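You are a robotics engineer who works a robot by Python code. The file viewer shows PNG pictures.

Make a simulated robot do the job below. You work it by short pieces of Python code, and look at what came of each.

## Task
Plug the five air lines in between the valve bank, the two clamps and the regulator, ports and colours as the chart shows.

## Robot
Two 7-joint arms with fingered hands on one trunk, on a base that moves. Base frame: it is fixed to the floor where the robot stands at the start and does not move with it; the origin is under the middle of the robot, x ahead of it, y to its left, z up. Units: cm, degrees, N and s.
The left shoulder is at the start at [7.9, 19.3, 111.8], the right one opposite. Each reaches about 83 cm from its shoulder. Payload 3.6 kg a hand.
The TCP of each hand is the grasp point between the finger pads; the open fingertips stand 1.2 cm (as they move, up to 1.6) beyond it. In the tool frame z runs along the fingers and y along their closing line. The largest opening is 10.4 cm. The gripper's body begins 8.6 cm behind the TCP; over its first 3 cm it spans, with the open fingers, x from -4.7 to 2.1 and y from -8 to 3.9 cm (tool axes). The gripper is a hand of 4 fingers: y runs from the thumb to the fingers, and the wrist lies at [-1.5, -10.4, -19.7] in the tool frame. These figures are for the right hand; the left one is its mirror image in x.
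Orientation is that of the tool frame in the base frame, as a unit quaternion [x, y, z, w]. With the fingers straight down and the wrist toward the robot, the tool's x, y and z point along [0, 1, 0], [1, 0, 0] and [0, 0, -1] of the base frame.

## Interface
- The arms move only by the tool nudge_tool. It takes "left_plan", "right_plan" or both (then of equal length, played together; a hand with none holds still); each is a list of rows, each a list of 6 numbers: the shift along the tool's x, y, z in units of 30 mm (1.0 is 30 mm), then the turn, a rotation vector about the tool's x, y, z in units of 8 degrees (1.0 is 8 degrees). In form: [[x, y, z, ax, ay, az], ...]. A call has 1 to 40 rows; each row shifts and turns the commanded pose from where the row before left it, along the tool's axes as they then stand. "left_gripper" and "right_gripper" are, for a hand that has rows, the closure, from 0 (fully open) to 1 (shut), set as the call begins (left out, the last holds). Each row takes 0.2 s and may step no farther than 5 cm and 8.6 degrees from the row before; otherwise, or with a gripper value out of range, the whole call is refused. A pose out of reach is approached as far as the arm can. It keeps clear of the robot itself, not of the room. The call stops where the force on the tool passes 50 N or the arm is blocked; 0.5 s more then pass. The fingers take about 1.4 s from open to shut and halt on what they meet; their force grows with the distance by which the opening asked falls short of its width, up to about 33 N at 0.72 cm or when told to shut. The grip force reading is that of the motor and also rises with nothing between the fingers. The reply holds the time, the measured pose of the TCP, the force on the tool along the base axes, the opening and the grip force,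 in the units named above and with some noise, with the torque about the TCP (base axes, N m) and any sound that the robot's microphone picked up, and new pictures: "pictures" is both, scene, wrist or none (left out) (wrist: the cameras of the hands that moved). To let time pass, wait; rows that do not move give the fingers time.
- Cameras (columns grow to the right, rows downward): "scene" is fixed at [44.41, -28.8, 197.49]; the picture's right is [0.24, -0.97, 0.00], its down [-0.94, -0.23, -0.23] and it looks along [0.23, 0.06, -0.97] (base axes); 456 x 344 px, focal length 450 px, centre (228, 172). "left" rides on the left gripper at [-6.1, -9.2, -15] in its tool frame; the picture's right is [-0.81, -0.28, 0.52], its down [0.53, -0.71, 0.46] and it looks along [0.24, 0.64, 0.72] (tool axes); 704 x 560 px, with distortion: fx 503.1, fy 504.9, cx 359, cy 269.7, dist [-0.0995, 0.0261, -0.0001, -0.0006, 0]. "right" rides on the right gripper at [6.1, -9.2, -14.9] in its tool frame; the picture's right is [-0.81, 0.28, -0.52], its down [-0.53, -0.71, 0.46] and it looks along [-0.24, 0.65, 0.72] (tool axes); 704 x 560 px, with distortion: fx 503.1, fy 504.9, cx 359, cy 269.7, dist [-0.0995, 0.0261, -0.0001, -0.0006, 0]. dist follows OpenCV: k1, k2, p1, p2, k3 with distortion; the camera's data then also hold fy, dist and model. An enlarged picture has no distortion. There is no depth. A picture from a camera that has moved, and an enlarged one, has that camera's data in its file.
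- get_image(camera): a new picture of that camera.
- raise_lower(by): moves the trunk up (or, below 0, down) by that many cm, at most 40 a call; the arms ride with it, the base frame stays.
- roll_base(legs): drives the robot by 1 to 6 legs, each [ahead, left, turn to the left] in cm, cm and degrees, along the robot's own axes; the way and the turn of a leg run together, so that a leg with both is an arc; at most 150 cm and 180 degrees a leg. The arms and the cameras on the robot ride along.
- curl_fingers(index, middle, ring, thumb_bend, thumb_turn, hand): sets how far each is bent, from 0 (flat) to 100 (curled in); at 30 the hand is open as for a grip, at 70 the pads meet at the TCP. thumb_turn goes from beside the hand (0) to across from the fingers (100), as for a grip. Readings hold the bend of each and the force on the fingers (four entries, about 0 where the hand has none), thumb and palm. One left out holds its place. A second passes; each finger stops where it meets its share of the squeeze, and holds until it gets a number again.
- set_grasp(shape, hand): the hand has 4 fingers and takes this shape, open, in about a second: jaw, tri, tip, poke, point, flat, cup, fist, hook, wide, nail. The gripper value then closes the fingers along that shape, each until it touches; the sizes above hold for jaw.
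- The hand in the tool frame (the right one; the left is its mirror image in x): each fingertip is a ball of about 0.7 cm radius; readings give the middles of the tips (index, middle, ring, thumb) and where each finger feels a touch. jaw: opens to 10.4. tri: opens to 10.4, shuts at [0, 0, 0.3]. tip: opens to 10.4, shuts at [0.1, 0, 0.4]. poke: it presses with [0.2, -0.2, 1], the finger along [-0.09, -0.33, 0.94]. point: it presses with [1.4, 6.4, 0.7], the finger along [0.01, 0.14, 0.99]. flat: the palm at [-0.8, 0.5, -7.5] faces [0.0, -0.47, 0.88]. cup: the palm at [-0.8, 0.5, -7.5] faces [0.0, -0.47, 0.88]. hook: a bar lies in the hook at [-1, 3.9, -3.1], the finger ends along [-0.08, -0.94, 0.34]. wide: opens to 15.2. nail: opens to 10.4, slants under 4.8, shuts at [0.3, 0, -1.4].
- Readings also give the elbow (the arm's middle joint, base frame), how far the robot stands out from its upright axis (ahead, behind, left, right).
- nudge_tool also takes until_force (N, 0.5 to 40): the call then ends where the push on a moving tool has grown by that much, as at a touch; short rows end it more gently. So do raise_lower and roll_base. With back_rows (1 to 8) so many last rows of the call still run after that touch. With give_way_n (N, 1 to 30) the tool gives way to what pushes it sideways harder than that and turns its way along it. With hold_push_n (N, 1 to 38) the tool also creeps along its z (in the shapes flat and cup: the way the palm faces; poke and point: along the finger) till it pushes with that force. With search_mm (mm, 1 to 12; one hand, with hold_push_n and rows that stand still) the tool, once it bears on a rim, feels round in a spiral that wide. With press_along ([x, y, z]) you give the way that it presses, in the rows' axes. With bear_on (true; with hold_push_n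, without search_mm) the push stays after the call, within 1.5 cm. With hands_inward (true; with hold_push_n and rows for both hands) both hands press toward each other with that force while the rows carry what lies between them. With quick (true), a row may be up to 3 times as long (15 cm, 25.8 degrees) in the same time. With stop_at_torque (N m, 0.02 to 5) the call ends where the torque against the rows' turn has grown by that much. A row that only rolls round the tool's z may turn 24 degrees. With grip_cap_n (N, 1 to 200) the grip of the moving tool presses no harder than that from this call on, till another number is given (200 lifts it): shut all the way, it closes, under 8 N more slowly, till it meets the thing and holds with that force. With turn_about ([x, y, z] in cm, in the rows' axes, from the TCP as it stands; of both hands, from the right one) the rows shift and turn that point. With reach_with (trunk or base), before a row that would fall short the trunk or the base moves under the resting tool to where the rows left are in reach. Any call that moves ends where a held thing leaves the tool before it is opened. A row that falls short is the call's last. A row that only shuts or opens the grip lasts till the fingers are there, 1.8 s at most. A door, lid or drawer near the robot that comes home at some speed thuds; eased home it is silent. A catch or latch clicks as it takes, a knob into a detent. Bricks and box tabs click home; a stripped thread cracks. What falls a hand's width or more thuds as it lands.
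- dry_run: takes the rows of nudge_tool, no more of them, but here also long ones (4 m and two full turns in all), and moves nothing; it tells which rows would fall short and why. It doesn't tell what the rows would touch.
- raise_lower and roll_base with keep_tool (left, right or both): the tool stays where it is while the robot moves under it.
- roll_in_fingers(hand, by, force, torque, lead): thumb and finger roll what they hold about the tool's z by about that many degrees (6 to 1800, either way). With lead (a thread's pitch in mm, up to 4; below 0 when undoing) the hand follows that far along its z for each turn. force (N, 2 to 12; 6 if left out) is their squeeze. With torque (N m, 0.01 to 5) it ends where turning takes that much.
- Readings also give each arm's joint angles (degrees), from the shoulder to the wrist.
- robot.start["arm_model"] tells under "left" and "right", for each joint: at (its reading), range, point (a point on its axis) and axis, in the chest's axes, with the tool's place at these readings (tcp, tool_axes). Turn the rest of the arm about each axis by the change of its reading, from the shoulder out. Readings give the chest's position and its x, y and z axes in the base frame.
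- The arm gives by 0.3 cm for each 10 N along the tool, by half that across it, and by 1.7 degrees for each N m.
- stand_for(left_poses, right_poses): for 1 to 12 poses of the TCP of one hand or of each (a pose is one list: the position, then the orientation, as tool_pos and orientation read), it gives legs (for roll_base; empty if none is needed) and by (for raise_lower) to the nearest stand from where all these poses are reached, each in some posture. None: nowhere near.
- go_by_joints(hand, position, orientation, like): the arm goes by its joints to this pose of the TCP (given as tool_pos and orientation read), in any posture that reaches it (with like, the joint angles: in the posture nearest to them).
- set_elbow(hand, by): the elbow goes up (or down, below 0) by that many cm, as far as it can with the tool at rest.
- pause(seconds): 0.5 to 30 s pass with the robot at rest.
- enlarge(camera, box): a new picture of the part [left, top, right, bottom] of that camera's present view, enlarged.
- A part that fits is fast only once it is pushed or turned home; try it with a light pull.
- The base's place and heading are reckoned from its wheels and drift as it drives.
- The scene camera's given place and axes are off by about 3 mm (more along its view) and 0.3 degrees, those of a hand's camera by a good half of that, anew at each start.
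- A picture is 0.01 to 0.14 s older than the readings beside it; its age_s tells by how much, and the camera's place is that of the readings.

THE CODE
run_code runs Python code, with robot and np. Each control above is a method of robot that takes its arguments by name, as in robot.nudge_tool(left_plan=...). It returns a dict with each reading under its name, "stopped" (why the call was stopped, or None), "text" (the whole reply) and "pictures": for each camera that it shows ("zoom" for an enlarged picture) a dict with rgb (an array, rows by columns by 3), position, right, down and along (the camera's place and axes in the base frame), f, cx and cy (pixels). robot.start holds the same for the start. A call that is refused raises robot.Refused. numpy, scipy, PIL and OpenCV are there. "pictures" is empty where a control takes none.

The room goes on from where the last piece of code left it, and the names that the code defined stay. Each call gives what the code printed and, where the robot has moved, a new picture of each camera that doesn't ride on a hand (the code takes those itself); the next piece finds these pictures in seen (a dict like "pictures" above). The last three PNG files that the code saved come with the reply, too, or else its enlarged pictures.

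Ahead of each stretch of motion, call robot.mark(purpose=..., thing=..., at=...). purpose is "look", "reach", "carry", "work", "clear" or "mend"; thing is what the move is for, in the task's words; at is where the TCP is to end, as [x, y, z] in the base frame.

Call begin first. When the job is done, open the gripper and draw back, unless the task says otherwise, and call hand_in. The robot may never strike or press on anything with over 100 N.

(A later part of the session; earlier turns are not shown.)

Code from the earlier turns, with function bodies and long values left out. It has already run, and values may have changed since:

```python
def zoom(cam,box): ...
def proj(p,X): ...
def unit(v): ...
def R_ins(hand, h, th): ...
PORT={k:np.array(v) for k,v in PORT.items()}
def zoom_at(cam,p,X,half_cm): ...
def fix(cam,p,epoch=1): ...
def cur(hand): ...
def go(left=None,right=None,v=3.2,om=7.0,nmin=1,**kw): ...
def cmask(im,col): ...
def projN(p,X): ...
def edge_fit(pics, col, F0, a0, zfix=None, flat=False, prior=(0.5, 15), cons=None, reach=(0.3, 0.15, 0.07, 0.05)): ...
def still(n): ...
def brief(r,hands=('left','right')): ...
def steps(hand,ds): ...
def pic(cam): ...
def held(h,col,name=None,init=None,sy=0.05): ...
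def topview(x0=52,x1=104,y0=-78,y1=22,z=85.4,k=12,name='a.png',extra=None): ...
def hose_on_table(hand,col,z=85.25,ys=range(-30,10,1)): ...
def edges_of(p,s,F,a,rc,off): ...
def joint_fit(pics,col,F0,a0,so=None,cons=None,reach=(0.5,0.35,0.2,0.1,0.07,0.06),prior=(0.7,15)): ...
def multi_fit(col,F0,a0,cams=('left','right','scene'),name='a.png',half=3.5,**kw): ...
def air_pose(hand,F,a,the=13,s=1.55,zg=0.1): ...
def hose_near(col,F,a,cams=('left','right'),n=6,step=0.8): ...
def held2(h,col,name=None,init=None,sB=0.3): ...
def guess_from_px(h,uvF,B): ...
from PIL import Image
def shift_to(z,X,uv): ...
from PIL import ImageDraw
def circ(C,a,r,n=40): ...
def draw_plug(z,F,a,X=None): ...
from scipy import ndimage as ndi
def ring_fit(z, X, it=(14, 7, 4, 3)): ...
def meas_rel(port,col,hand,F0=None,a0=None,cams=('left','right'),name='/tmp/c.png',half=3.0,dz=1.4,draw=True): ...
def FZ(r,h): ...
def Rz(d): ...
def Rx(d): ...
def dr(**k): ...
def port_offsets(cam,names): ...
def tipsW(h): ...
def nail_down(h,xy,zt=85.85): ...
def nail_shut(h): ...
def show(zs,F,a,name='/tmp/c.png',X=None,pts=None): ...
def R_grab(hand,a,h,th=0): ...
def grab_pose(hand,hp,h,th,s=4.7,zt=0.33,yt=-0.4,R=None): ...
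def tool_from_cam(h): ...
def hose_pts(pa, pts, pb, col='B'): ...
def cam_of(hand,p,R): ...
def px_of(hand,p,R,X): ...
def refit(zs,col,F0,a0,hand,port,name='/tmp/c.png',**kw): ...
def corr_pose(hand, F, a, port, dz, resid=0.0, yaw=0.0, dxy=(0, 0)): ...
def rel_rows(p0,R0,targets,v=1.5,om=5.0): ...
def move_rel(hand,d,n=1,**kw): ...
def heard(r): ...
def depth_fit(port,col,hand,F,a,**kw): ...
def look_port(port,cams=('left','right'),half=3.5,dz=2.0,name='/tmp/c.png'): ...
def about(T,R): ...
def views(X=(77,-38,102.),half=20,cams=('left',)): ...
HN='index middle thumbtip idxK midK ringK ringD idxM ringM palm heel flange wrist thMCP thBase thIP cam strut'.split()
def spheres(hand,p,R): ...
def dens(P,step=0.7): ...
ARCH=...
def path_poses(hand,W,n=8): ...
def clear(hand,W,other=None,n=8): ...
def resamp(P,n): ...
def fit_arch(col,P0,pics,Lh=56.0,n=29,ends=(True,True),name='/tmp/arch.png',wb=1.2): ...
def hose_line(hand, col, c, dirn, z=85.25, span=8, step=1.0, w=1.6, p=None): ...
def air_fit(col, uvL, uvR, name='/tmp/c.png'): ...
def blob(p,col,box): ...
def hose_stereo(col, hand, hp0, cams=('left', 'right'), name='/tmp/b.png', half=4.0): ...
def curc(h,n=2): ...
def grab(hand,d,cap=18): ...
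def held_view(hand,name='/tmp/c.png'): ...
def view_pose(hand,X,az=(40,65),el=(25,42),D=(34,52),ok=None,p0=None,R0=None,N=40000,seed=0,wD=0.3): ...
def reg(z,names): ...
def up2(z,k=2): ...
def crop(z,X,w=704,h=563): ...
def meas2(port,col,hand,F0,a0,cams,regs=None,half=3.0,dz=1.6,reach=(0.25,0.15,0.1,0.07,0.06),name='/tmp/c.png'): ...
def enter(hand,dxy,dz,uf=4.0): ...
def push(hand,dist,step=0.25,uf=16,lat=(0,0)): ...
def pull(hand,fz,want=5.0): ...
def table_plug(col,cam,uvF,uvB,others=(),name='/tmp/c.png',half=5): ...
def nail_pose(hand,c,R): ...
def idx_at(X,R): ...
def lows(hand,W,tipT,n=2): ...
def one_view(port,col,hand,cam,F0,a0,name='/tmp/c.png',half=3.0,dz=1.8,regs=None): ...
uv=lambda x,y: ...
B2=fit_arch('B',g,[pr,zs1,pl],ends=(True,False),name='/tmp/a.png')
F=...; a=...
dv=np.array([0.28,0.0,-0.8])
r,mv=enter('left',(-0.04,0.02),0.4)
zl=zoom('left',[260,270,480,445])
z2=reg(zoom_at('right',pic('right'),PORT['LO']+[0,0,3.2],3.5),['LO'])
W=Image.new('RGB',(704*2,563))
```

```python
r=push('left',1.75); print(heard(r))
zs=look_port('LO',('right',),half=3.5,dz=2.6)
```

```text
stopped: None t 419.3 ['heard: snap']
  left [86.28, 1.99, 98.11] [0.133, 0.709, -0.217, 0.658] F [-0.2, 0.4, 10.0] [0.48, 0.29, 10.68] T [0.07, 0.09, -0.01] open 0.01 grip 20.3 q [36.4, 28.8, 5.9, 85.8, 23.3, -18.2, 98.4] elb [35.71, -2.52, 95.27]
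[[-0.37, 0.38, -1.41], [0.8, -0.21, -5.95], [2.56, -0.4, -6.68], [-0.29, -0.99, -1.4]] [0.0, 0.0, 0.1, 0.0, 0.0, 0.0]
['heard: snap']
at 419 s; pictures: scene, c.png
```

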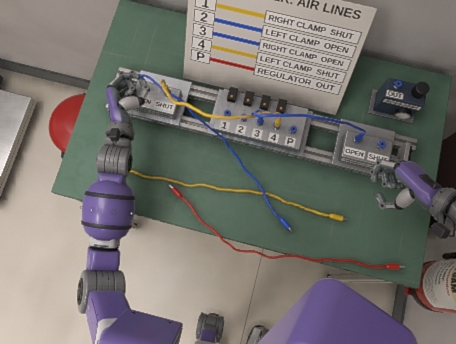

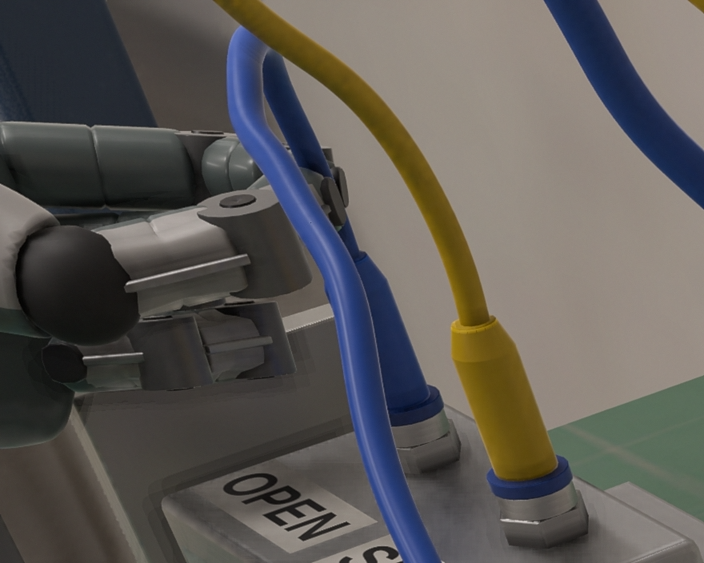

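```python
r=pull('left',10.3,want=4.5); print(heard(r))
zs=look_port('LO',('right',),half=3.5,dz=2.6)
```

```text
stopped: None t 420.8 []
  left [86.28, 1.96, 98.51] [0.131, 0.712, -0.218, 0.654] F [-0.2, -0.1, -3.5] [-0.14, -0.06, -3.32] T [0.01, -0.03, -0.03] open 0.01 grip 20.3 q [36.4, 28.8, 6.4, 87.0, 23.3, -20.0, 98.5] elb [35.71, -2.52, 95.27]
[]
at 421 s; pictures: scene, c.png
```

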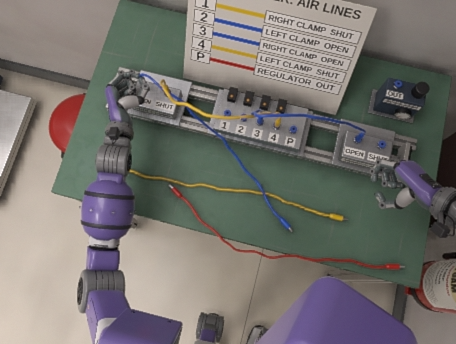

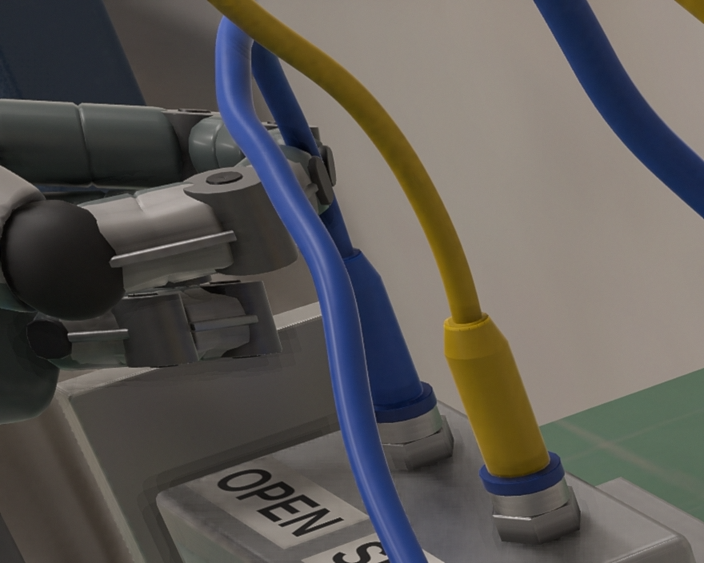

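```python
pr=pic('right')
z=zoom_at('right',pr,(PORT['3']+PORT['4'])/2+[0,0,1.5],3.0)
z=reg(z,['2']) if 0<proj(z,PORT['2'])[0]<704 else z
im=Image.fromarray(z['rgb']); 
z3=up2(z,2); Image.fromarray(z3['rgb']).save('/tmp/a.png')
for n,col in(('3','B'),('4','Y')):
    X=PORT[n]; out=edge_fit([z],col,X+[0,0,0.05],np.array([0,0,-1.]),cons=lambda F,a,X=X:[(F[0]-X[0])/0.03,(F[1]-X[1])/0.03],reach=(0.25,0.15,0.08,0.05)); print(n,out[0]-X,out[1],out[3])
```

```text
reg 2 [-0.01 -0.01 -0.03] grow -0.4 n 85 rms 0.32
3 [-0.03  0.03  0.32] [ 0.06  0.04 -1.  ] 13.3
4 [0.   0.01 0.05] [ 0.03  0.05 -1.  ] 23.4
at 421 s; pictures: a.png
```

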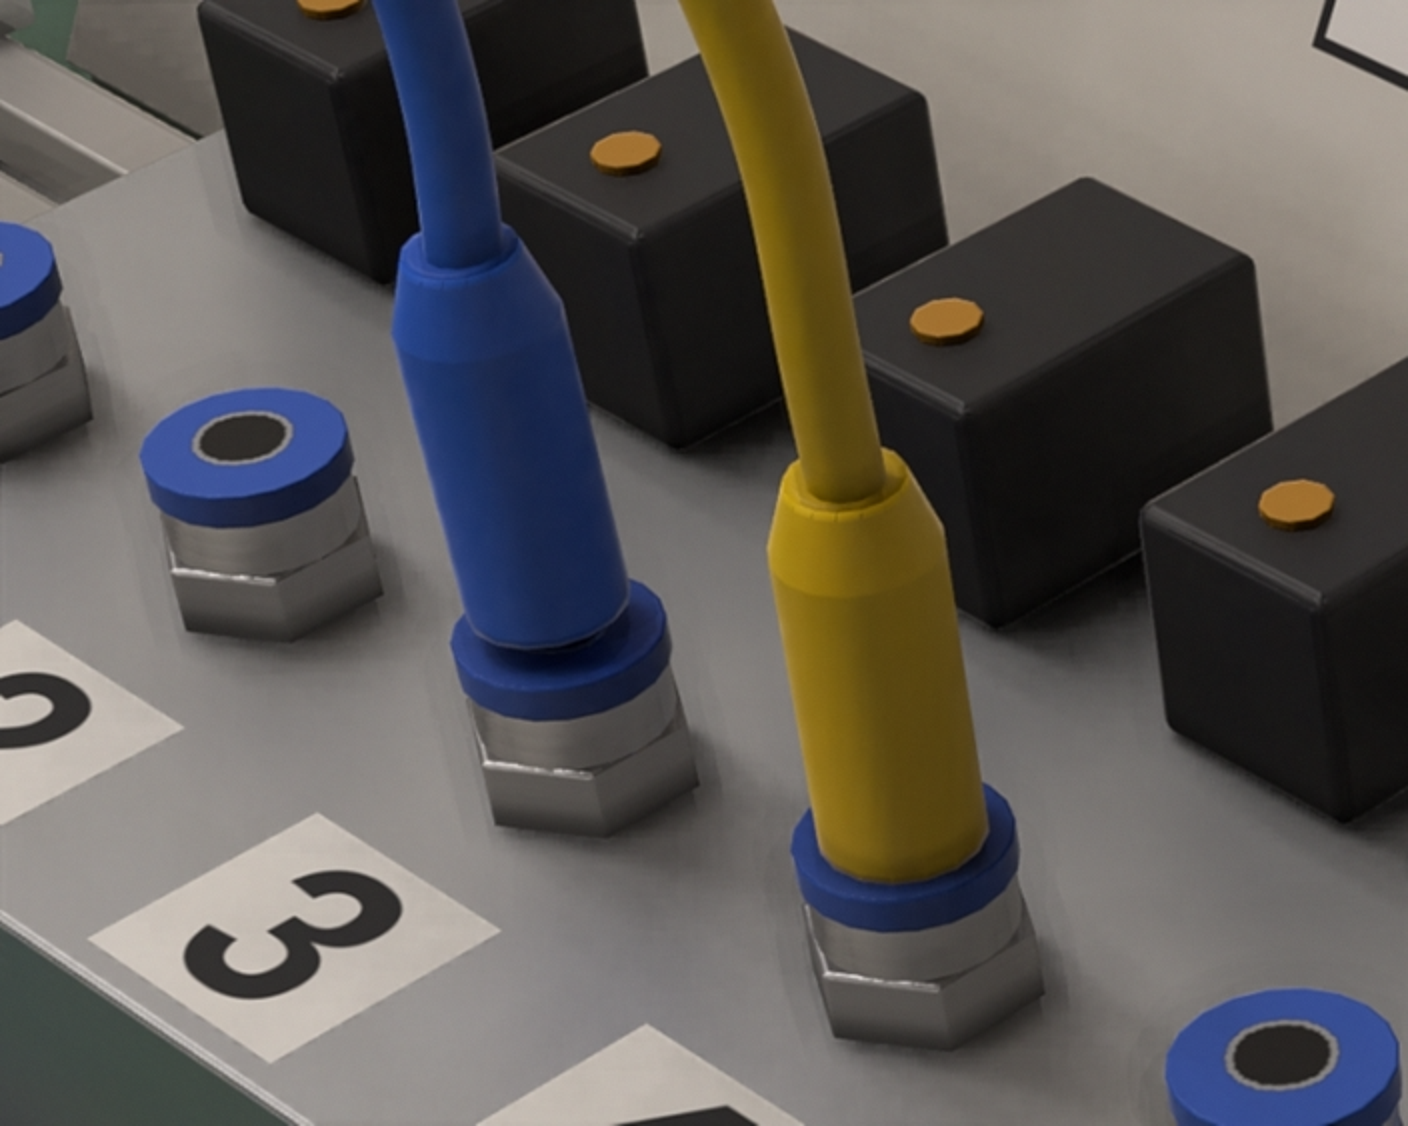

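```python
p0,R0=cur('left')
robot.mark(purpose='clear',thing='second blue air line at LEFT CLAMP OPEN',at=[float(x) for x in p0-6*R0[:,2]])
r=robot.nudge_tool(left_plan=still(2),left_gripper=0.8); brief(r,('left',)); print(r['left_fingertips'])
r=robot.nudge_tool(left_plan=[[0,0,-0.3,0,0,0]]+[[-0.03,0,-0.45,0,0,0]]*4,until_force=3); brief(r,('left',))
pr=pic('right'); pl=pic('left'); zs1=fix('scene',zoom('scene',[90,50,330,231]))
g=B2.copy(); g[:,2]-=np.linspace(1.9,0,len(g)); g[0]=PORT['LO']+[0,0,3.9]
B2=fit_arch('B',g,[pr,zs1,pl],ends=(True,False),name='/tmp/a.png'); ARCH['B2']=B2
print(np.round(B2[::2],1))
for n,col in(('B1','B'),('Y2','Y')):
    ARCH[n]=fit_arch(col,ARCH[n],[pr,pic('scene'),zs1,pl],name='/tmp/%s.png'%n); print(n,np.round(ARCH[n][::2],1).tolist())
```

```text
stopped: None t 422.0 []
  left [86.16, 2.01, 98.7] [0.131, 0.712, -0.218, 0.654] F [-0.5, -0.3, 0.1] [-0.06, 0.09, -1.76] T [0.0, 0.02, 0.02] open 2.17 grip 0.2 q [36.5, 28.8, 6.4, 87.1, 23.3, -20.2, 98.5] elb [35.71, -2.52, 95.27]
[[-0.14, 1.85, -1.47], [0.8, -0.43, -4.65], [2.5, -0.65, -5.51], [-0.14, -1.92, -1.54]]
stopped: None t 424.9 []
  left [80.71, 5.07, 99.22] [0.129, 0.712, -0.218, 0.654] F [-0.3, -0.6, -0.1]  T [-0.01, -0.01, 0.01] open 2.14 grip 0.0 q [24.9, 34.7, 12.2, 95.8, 29.4, -19.9, 99.9] elb [30.14, 0.7, 95.91]
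[[ 85.3   2.3  97.8]
 [ 85.3   0.6 101. ]
 [ 83.9  -3.  101.7]
 [ 82.4  -6.6 101.7]
 [ 81.2 -10.2 101. ]
 [ 79.9 -13.4  99.1]
 [ 79.1 -16.2  96.4]
 [ 78.4 -19.   93.7]
 [ 77.1 -21.7  91.1]
 [ 75.1 -24.4  88.9]
 [ 72.8 -27.3  87.3]
 [ 70.4 -30.3  86.2]
 [ 67.6 -33.1  85.7]
 [ 64.5 -35.6  85.3]
 [ 61.7 -38.4  84.9]]
B1 [[83.6, -27.6, 92.7], [83.5, -27.5, 96.7], [82.9, -26.8, 100.6], [81.1, -26.1, 104.1], [79.2, -26.3, 107.6], [77.9, -27.8, 111.0], [77.8, -30.8, 113.5], [78.4, -34.6, 114.2], [79.4, -38.3, 113.0], [80.6, -41.3, 110.7], [81.8, -43.9, 107.9], [83.0, -46.4, 104.9], [83.8, -48.8, 101.8], [84.3, -50.9, 98.4], [84.4, -51.8, 94.4]]
Y2 [[83.5, -31.8, 92.7], [83.1, -32.0, 96.7], [81.9, -32.0, 100.6], [80.6, -31.5, 104.5], [80.0, -29.3, 107.9], [78.2, -26.0, 109.5], [76.7, -22.2, 109.7], [76.2, -18.2, 109.5], [76.6, -14.1, 109.3], [77.5, -10.2, 108.6], [79.5, -7.0, 107.2], [82.2, -5.1, 104.9], [84.4, -3.8, 101.8], [85.3, -3.3, 98.0], [85.2, -3.5, 94.0]]
at 425 s; pictures: scene, a.png
```

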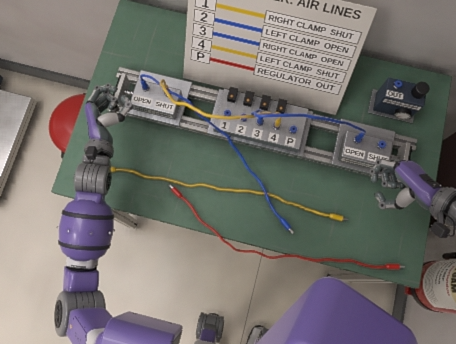

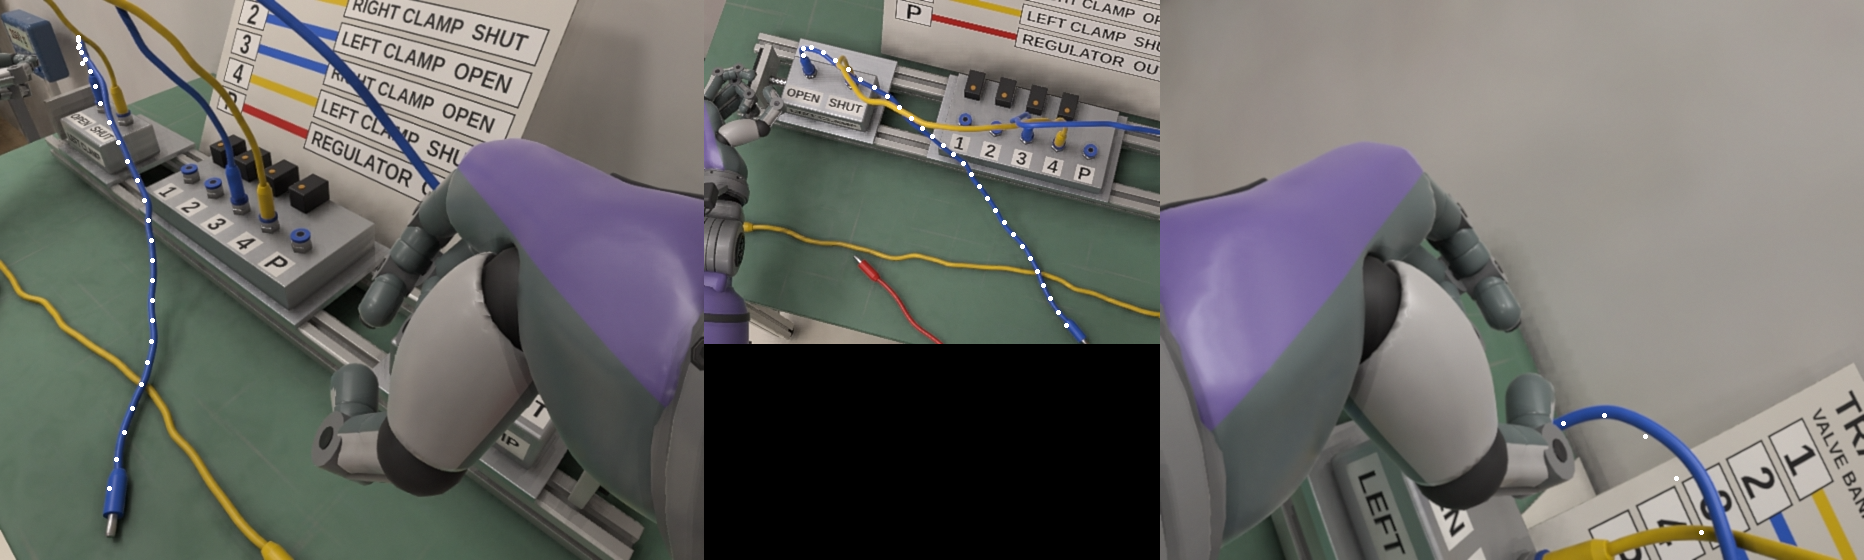

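View /tmp/Y2.png

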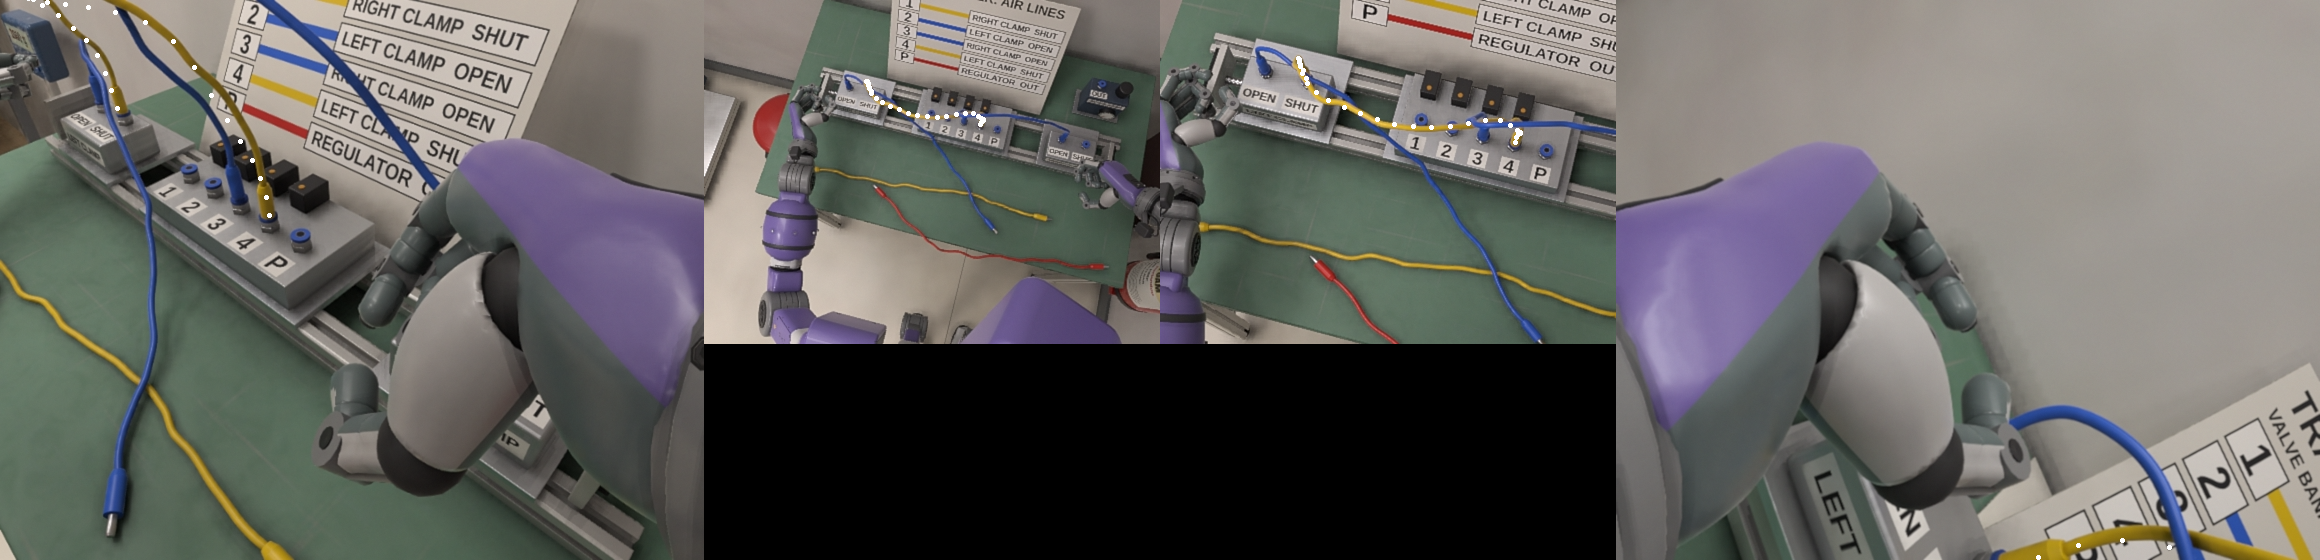

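View /tmp/B1.png

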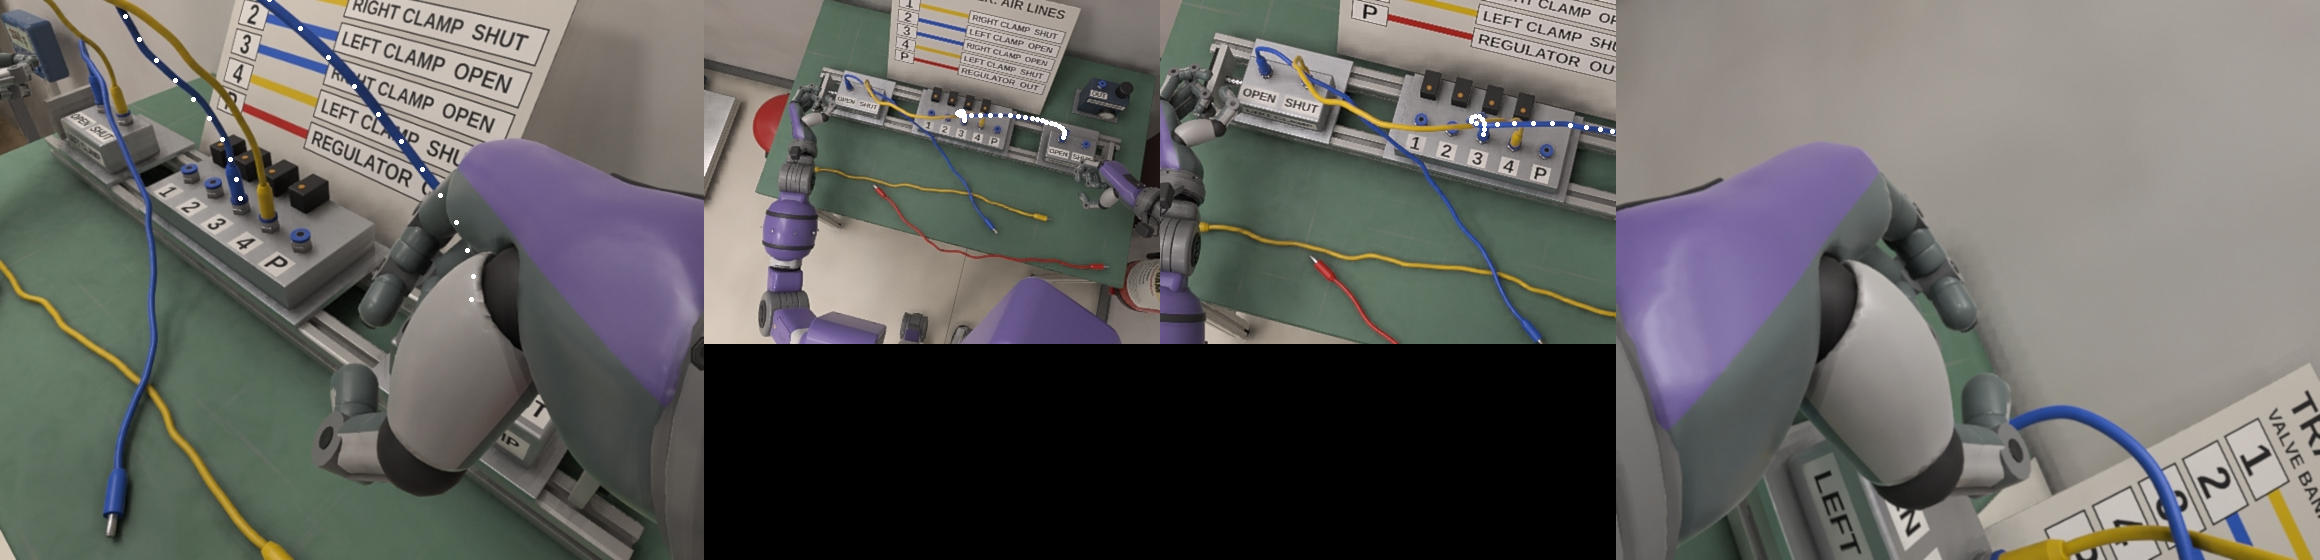

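```python
g=np.array([PORT['4'],[83.4,-31.9,97],[82,-31.5,103],[79.5,-28,109],[76.5,-22,113],[75,-16,112.5],[77,-9,109],[82,-5,104.5],[85,-3.5,99],PORT['LS']])
ps=pic('scene')
ARCH['Y2']=fit_arch('Y',g,[pr,ps,zs1,pl],Lh=60,name='/tmp/a.png'); print(np.round(ARCH['Y2'][::2],1).tolist())
g=ARCH['B1'].copy(); g[:,2]+=2*np.sin(np.linspace(0,np.pi,len(g)))
ARCH['B1']=fit_arch('B',g,[pr,ps,zs1,pl],Lh=60,name='/tmp/b.png'); print(np.round(ARCH['B1'][::2],1).tolist())
G3=PORT['3']+[-0.15,-0.1,4.85]
p0,R0=cur('left')
for h_,th in((15,10),(20,15),(25,15),(25,25),(35,20),(15,25)):
    R=R_ins('left',h_,th); p=nail_pose('left',G3,R); C,rr=spheres('left',p,R); out={}
    for nm,A in ARCH.items():
        A_=A[4:] if nm=='B1' else A
        D=np.linalg.norm(C[:,None]-A_[None],axis=2)-rr[:,None]-0.3; i,j=np.unravel_index(D.argmin(),D.shape); out[nm]=(round(D[i,j],1),HN[i])
    i=(C[:,2]-rr).argmin(); print(h_,th,p,out,'low',HN[i],C[i]-[0,0,rr[i]],'wrist',p+R@[1.5,-10.4,-19.7])
```

```text
[[83.5, -31.8, 92.7], [82.9, -31.9, 97.0], [81.7, -31.9, 101.1], [80.2, -31.7, 105.2], [78.9, -29.9, 108.8], [77.5, -26.4, 110.8], [76.0, -22.4, 111.6], [75.3, -18.2, 111.8], [75.9, -14.0, 111.2], [77.2, -10.1, 109.9], [79.3, -7.0, 108.0], [82.0, -4.9, 105.3], [84.3, -3.5, 102.0], [85.4, -3.2, 98.0], [85.2, -3.5, 93.9]]
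[[83.6, -27.6, 92.7], [83.5, -27.5, 96.9], [82.8, -26.8, 101.1], [80.7, -26.1, 104.8], [78.8, -26.3, 108.6], [77.4, -27.6, 112.4], [77.0, -30.4, 115.4], [77.5, -34.4, 116.4], [78.6, -38.2, 115.0], [80.0, -41.2, 112.2], [81.3, -43.6, 109.0], [82.6, -46.1, 105.7], [83.6, -48.6, 102.3], [84.2, -50.8, 98.7], [84.4, -51.8, 94.4]]
15 10 [ 84.69 -28.08  97.02] {'B1': (np.float64(3.0), 'index'), 'Y2': (np.float64(0.5), 'thIP'), 'B2': (np.float64(2.7), 'ringM')} low wrist [ 63.01 -33.04  93.76] wrist [ 63.01 -33.04  98.96]
20 15 [ 84.61 -28.17  96.91] {'B1': (np.float64(3.1), 'idxK'), 'Y2': (np.float64(0.6), 'thIP'), 'B2': (np.float64(2.8), 'ringM')} low ringD [ 80.94 -25.56  94.38] wrist [ 62.81 -31.3  100.56]
25 15 [ 84.57 -28.27  96.91] {'B1': (np.float64(3.2), 'idxK'), 'Y2': (np.float64(0.9), 'thIP'), 'B2': (np.float64(2.5), 'ringM')} low ringD [ 81.14 -25.35  94.38] wrist [ 62.58 -29.49 100.56]
25 25 [ 84.46 -28.22  96.7 ] {'B1': (np.float64(2.8), 'idxM'), 'Y2': (np.float64(0.8), 'thIP'), 'B2': (np.float64(3.3), 'ringM')} low middle [ 84.91 -26.77  94.9 ] wrist [ 63.31 -29.83 103.67]
35 20 [ 84.42 -28.42  96.8 ] {'B1': (np.float64(3.2), 'idxK'), 'Y2': (np.float64(0.8), 'thumbtip'), 'B2': (np.float64(2.4), 'ringM')} low ringD [ 81.45 -24.88  94.66] wrist [ 62.87 -26.03 102.13]
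15 25 [ 84.53 -28.03  96.7 ] {'B1': (np.float64(2.7), 'idxM'), 'Y2': (np.float64(0.2), 'thIP'), 'B2': (np.float64(3.9), 'ringK')} low middle [ 84.72 -26.53  94.9 ] wrist [ 63.98 -33.29 103.67]
at 425 s; pictures: none, as the robot has not moved
```

```python
G3=PORT['3']+[0,0,2.75]; R3=R_ins('left',30,20); p3=nail_pose('left',G3,R3)-0.1*R3[:,2]
pre=p3-3.0*R3[:,2]+[0,0,0.3]
Wl=[(np.array([74,-1,101.]),R_ins('left',29,22)),(np.array([73.5,-13,101.]),R_ins('left',30,32)),(np.array([77,-22.5,99.5]),R_ins('left',30,26)),(pre,R3)]
print(p3,pre); clear('left',Wl); dr(left=Wl)
clear('left',Wl+[(p3,R3)])
C,rr=spheres('left',p3,R3)
for n,c,r_ in zip(HN,C,rr): print(n,c,r_)
```

```text
[ 84.54 -28.19  94.74] [ 82.1  -26.78  96.06]
CLEAR left {'B1': (0.6, 'index', 4.0, [84.0, -27.0, 97.0]), 'Y2': (2.8, 'thumbtip', 4.0, [83.0, -32.0, 97.0]), 'B2': (1.1, 'ringK', 3.88, [78.0, -19.0, 94.0]), 'right': (21.6, 'cam', 4.0, [71.0, -53.0, 105.0])}
DRY: every row is in reach
CLEAR left {'B1': (0.3, 'index', 4.25, [84.0, -27.0, 97.0]), 'Y2': (0.9, 'thumbtip', 5.0, [83.0, -32.0, 95.0]), 'B2': (1.1, 'ringM', 4.62, [78.0, -19.0, 94.0]), 'right': (19.7, 'cam', 5.0, [71.0, -53.0, 105.0])}
index [ 85.69 -27.12  95.42] 0.9
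middle [ 85.19 -26.83  93.82] 0.9
thumbtip [ 83.67 -29.76  94.83] 0.9
idxK [ 84.27 -23.07  96.71] 1.0
midK [ 83.58 -22.67  95.09] 1.0
ringK [ 82.14 -22.42  93.67] 1.0
ringD [ 81.28 -24.92  93.59] 1.0
idxM [ 80.27 -22.49  98.08] 1.4
ringM [ 78.8  -21.87  94.61] 1.4
palm [ 76.83 -23.39  96.98] 3.2
heel [ 73.68 -24.57  97.54] 3.3
flange [ 69.95 -26.12  98.11] 3.6
wrist [ 62.87 -27.68 100.06] 5.2
thMCP [ 76.85 -30.44  97.07] 1.6
thBase [ 76.62 -27.08  97.75] 2.1
thIP [ 80.42 -30.77  95.78] 1.0
cam [ 68.69 -30.12 105.87] 2.3
strut [ 69.62 -28.23 103.16] 1.0
at 425 s; pictures: scene
```

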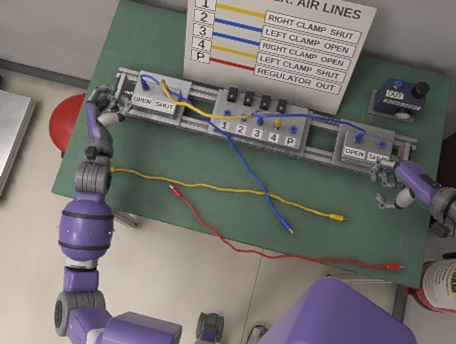

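```python
res=clear('left',Wl[:3])
robot.mark(purpose='mend',thing='first blue air line, plug in port 3 that was tugged loose',at=[float(x) for x in p3])
if min(v[0] for v in res.values())>2:
    r=go(left=Wl[:3],left_gripper=0.77)
    r=go(left=Wl[3:],v=0.6,om=2,until_force=3)
    print(r['left_fingertips'],tipsW('left'))
    zl=zoom('left',[200,250,500,489]); zr=zoom_at('right',pic('right'),G3+[-1,0,0],4.5)
    W=Image.new('RGB',(704*2,563)); W.paste(Image.fromarray(zl['rgb']),(0,0)); W.paste(Image.fromarray(zr['rgb']),(704,0)); W.save('/tmp/a.png')
```

```text
CLEAR left {'B1': (5.5, 'index', 3.0, [82.0, -26.0, 103.0]), 'Y2': (5.7, 'idxK', 2.12, [78.0, -8.0, 109.0]), 'B2': (3.0, 'middle', 2.62, [79.0, -16.0, 96.0]), 'right': (25.6, 'thMCP', 3.0, [71.0, -53.0, 105.0])}
stopped: None t 427.9 []
  left [77.07, -22.55, 99.45] [0.221, 0.82, -0.136, 0.51] F [-0.6, -0.1, 0.3]  T [0.01, -0.03, 0.03] open 2.31 grip 0.1 q [32.0, 13.4, -18.2, 125.1, -20.0, -68.6, 105.9] elb [34.04, -11.55, 91.6]
   left err [ 0.07 -0.05 -0.05] 0.32 rows 13
stopped: None t 431.8 []
  left [82.02, -26.87, 96.2] [0.213, 0.79, -0.149, 0.555] F [0.5, 0.2, -0.4]  T [-0.02, 0.01, 0.0] open 2.31 grip 0.1 q [37.5, 12.2, -26.4, 108.1, -30.5, -56.1, 123.4] elb [36.62, -12.31, 92.02]
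   left err [-0.08 -0.09  0.14] 0.22 rows 16
[[-0.22, 1.88, -1.36], [0.8, -0.43, -4.65], [2.5, -0.65, -5.51], [-0.27, -2.01, -1.46]] [array([ 81.92, -24.64,  96.87]), array([ 77.79, -24.91,  97.02]), array([ 76.48, -24.4 ,  95.72]), array([ 79.9 , -27.97,  96.95])]
at 432 s; pictures: scene, a.png
```

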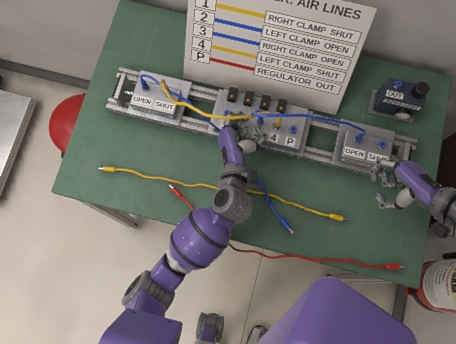

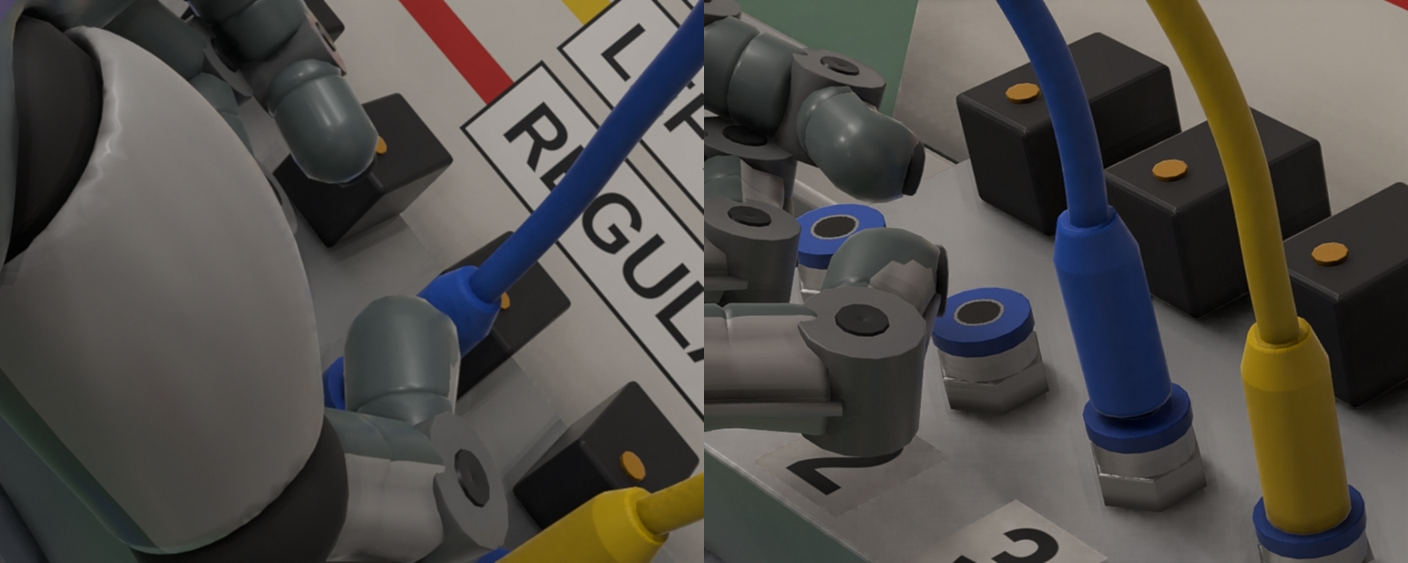

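```python
def mark_tips(z,h,off=np.zeros(3),F=None,a=None):
    im=draw_plug(z,F,a) if F is not None else Image.fromarray(z['rgb']); d=ImageDraw.Draw(im); T=tipsW(h)
    for t in (T[0],T[3]):
        t=t+off; u,v=proj(z,t); k=z['f']*0.7/((t-z['position'])@z['along']); d.ellipse([u-k,v-k,u+k,v+k],outline=(255,128,255))
    return im
def side(ims,name='/tmp/a.png'):
    W=Image.new('RGB',(sum(i.size[0] for i in ims),max(i.size[1] for i in ims))); x=0
    for i in ims: W.paste(i,(x,0)); x+=i.size[0]
    W.save(name)
zr2=reg(zr,['2'])
F3=PORT['3']+[0,0,0.3]; a3=unit([0.04,0.02,-1])
side([mark_tips(zl,'left',F=F3,a=a3),mark_tips(zr2,'left',F=F3,a=a3)])
print(curc('left')[0]-cur('left')[0])
```

```text
reg 2 [-0.01 -0.02 -0.03] grow -0.4 n 76 rms 0.36
[-0.09  0.05  0.14]
at 432 s; pictures: a.png
```

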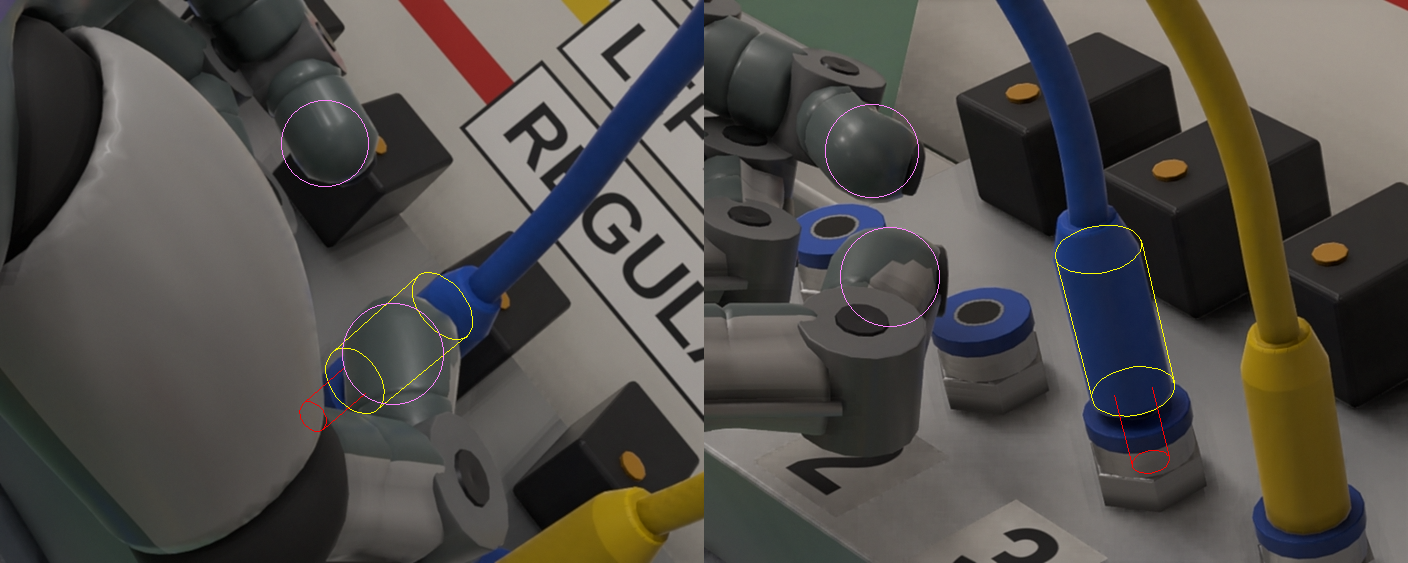

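```python
T=tipsW('left'); c=(T[0]+T[3])/2; R=cur('left')[1]
dv=G3+[0,-0.1,0]-0.1*R[:,2]-c; print(dv)
r=robot.nudge_tool(left_plan=steps('left',[dv*w for w in(0.25,0.25,0.2,0.15,0.1,0.05)]),until_force=2.5); brief(r,('left',))
if not r['stopped']:
    zl=zoom('left',[200,250,500,489]); zr=zoom_at('right',pic('right'),G3+[-1,0,0],4.5)
    side([mark_tips(zl,'left',F=F3,a=a3),mark_tips(zr,'left',F=F3,a=a3)]); print(tipsW('left'))
```

```text
[ 2.61 -1.4  -1.46]
stopped: stopped in row 6 (left hand): the force on the tool changed by as much as was asked; the commanded pose now lies on the row's line, as far along as the tool got t 434.0 []
  left [84.46, -28.1, 94.75] [0.213, 0.791, -0.149, 0.554] F [-1.0, 0.0, 0.1]  T [-0.01, 0.03, 0.04] open 2.31 grip 0.0 q [42.2, 11.7, -29.9, 99.9, -32.6, -54.4, 128.9] elb [38.9, -12.88, 93.23]
at 434 s; pictures: scene
```

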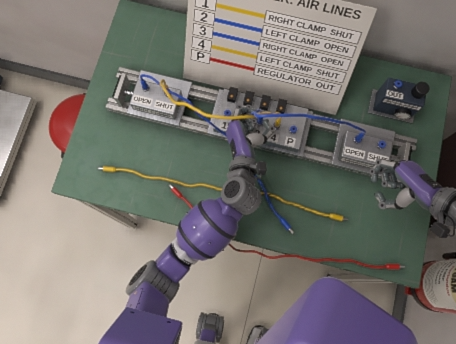

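```python
print(r['left_finger forces'],r.get('left_touch'),tipsW('left'))
zl=zoom('left',[200,250,500,489]); pr=pic('right'); zr=zoom_at('right',pr,G3+[-2,0,0],6)
side([mark_tips(zl,'left',F=F3,a=a3),mark_tips(zr,'left',F=F3,a=a3)])
Image.fromarray(zoom('scene',[205,90,305,165])['rgb']).resize((912,688),Image.BICUBIC).save('/tmp/b.png')
```

```text
[0.0, 0.0, 0.7, 0.0, 0.0, 0.0] [None, None, [3.12, 2.92, -2.9], None] [array([ 84.36, -25.87,  95.42]), array([ 80.23, -26.14,  95.59]), array([ 78.92, -25.63,  94.28]), array([ 82.34, -29.2 ,  95.5 ])]
at 434 s; pictures: a.png, b.png
```

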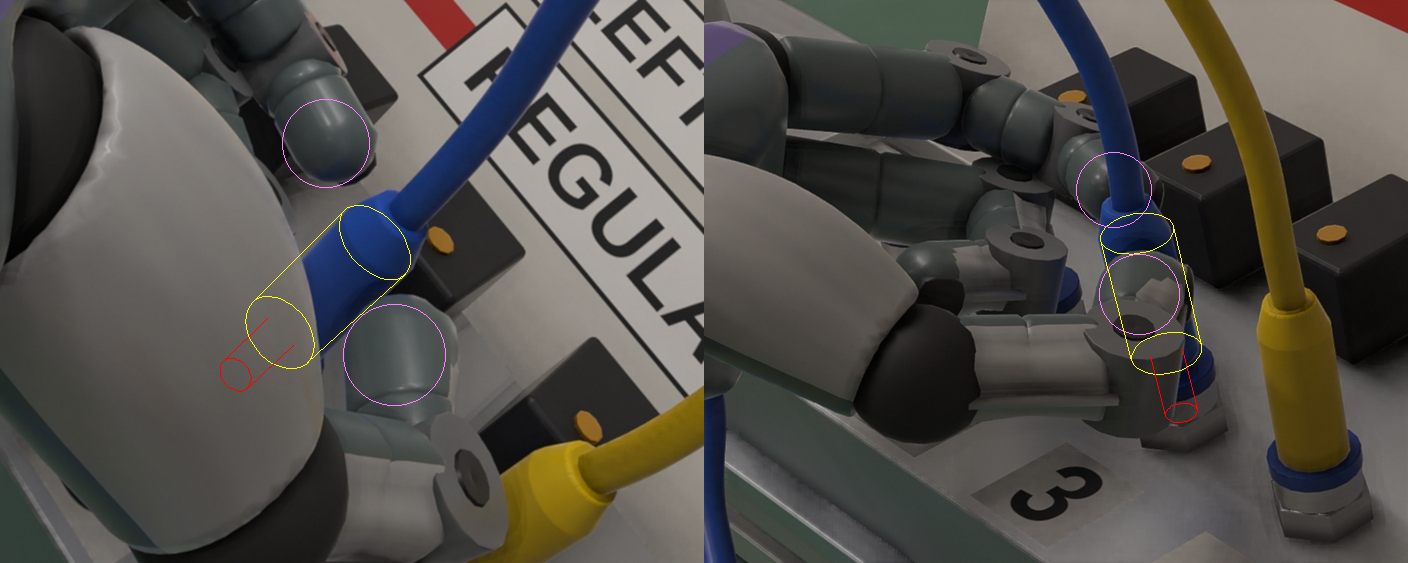

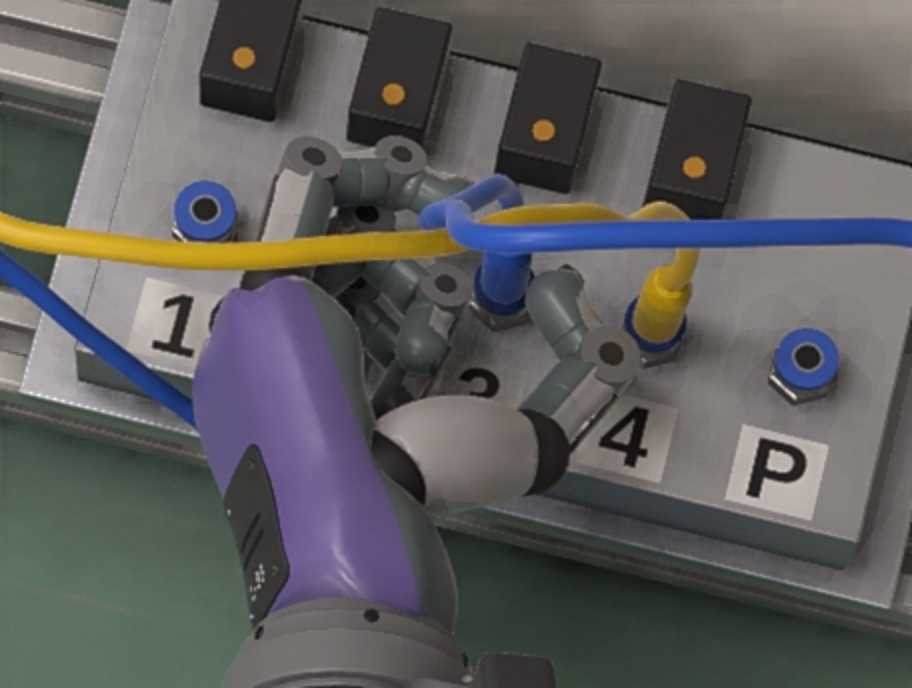

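```python
def hose_at(zs,col,c0,w=0.9):
    # centre of a roughly upright hose at the height of c0, from several views
    c=np.array(c0,float); A=[];b=[]
    for z in zs:
        S=ndi.gaussian_filter(cmask(z['rgb'],col).astype(float),1.0); d=c-z['position']; n=unit(np.cross([0,0,1.],d))
        k=np.arange(-w,w,0.01); Q=projN(z,c+k[:,None]*n); v=ndi.map_coordinates(S,[Q[:,1],Q[:,0]],order=1,cval=0); lab,nl=ndi.label(v>0.5)
        cs=[(abs(k[lab==i].mean()),k[lab==i].mean(),(lab==i).sum()*0.01) for i in range(1,nl+1)]; _,km,wd=min(cs); print('  off %.2f width %.2f'%(km,wd))
        A.append(n[:2]); b.append(km)
    x=np.linalg.lstsq(np.array(A),np.array(b),rcond=None)[0]; return c+[x[0],x[1],0]
H3=hose_at([zl,zr],'B',PORT['3']+[-0.2,-0.1,5.0]); print(H3)
T=tipsW('left'); c=(T[0]+T[3])/2; R=cur('left')[1]; zh=unit(R[:,2]*[1,1,0])
dv=H3-0.33*R[:,2]-c; print(dv)
r=robot.nudge_tool(left_plan=steps('left',[dv*w for w in(0.35,0.35,0.2,0.1)]),until_force=3); brief(r,('left',))
zl=zoom('left',[200,250,500,489]); zr=zoom_at('right',pic('right'),H3+[-1,0,-1],4.5)
side([mark_tips(zl,'left',F=F3,a=a3),mark_tips(zr,'left',F=F3,a=a3)]); print(tipsW('left'))
```

```text
off 0.06 width 0.56
  off -0.06 width 0.56
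[ 83.53 -27.67  97.67]
[-0.09  0.02  2.32]
stopped: None t 435.4 []
  left [84.31, -28.01, 97.2] [0.213, 0.79, -0.149, 0.556] F [0.1, 0.5, -0.2]  T [0.01, 0.02, -0.06] open 2.31 grip 0.1 q [43.2, 11.8, -29.3, 103.5, -29.9, -57.8, 125.4] elb [39.06, -12.49, 93.43]
[array([ 84.21, -25.78,  97.87]), array([ 80.07, -26.05,  98.02]), array([ 78.77, -25.55,  96.71]), array([ 82.19, -29.11,  97.94])]
at 435 s; pictures: scene, a.png
```

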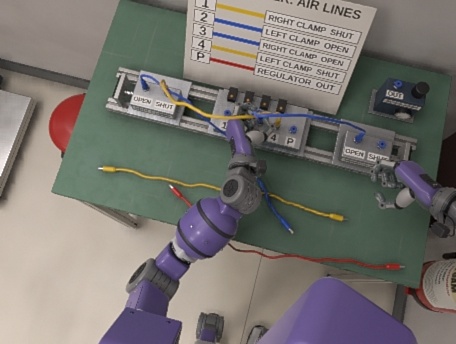

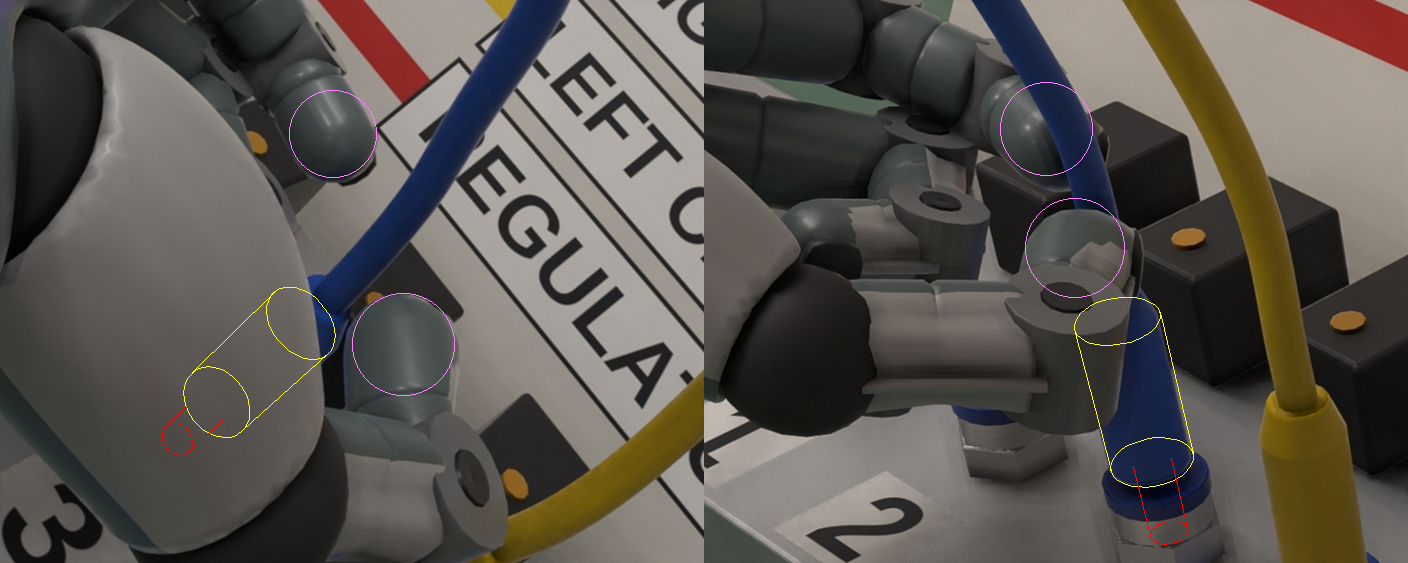

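```python
r=robot.nudge_tool(left_plan=still(3),left_gripper=1.0,grip_cap_n=20); brief(r,('left',)); print(r['left_fingertips'],r['left_finger forces'])
zl=zoom('left',[200,250,500,489]); zr=zoom_at('right',pic('right'),H3+[-1,0,-2],4.5)
side([mark_tips(zl,'left',F=F3,a=a3),mark_tips(zr,'left',F=F3,a=a3)])
```

```text
stopped: None t 437.5 []
  left [84.33, -28.01, 97.18] [0.213, 0.79, -0.149, 0.556] F [0.3, 0.2, -0.1] [0.19, 0.19, 0.12] T [-0.02, 0.0, -0.01] open 0.02 grip 20.6 q [43.2, 11.8, -29.3, 103.4, -29.9, -57.7, 125.5] elb [39.06, -12.49, 93.43]
[[-0.39, 0.51, -1.33], [0.8, -0.48, -5.19], [2.49, -0.69, -6.03], [-0.22, -1.1, -1.34]] [0.0, 0.0, 0.0, 0.0, 0.1, 0.0]
at 438 s; pictures: scene, a.png
```

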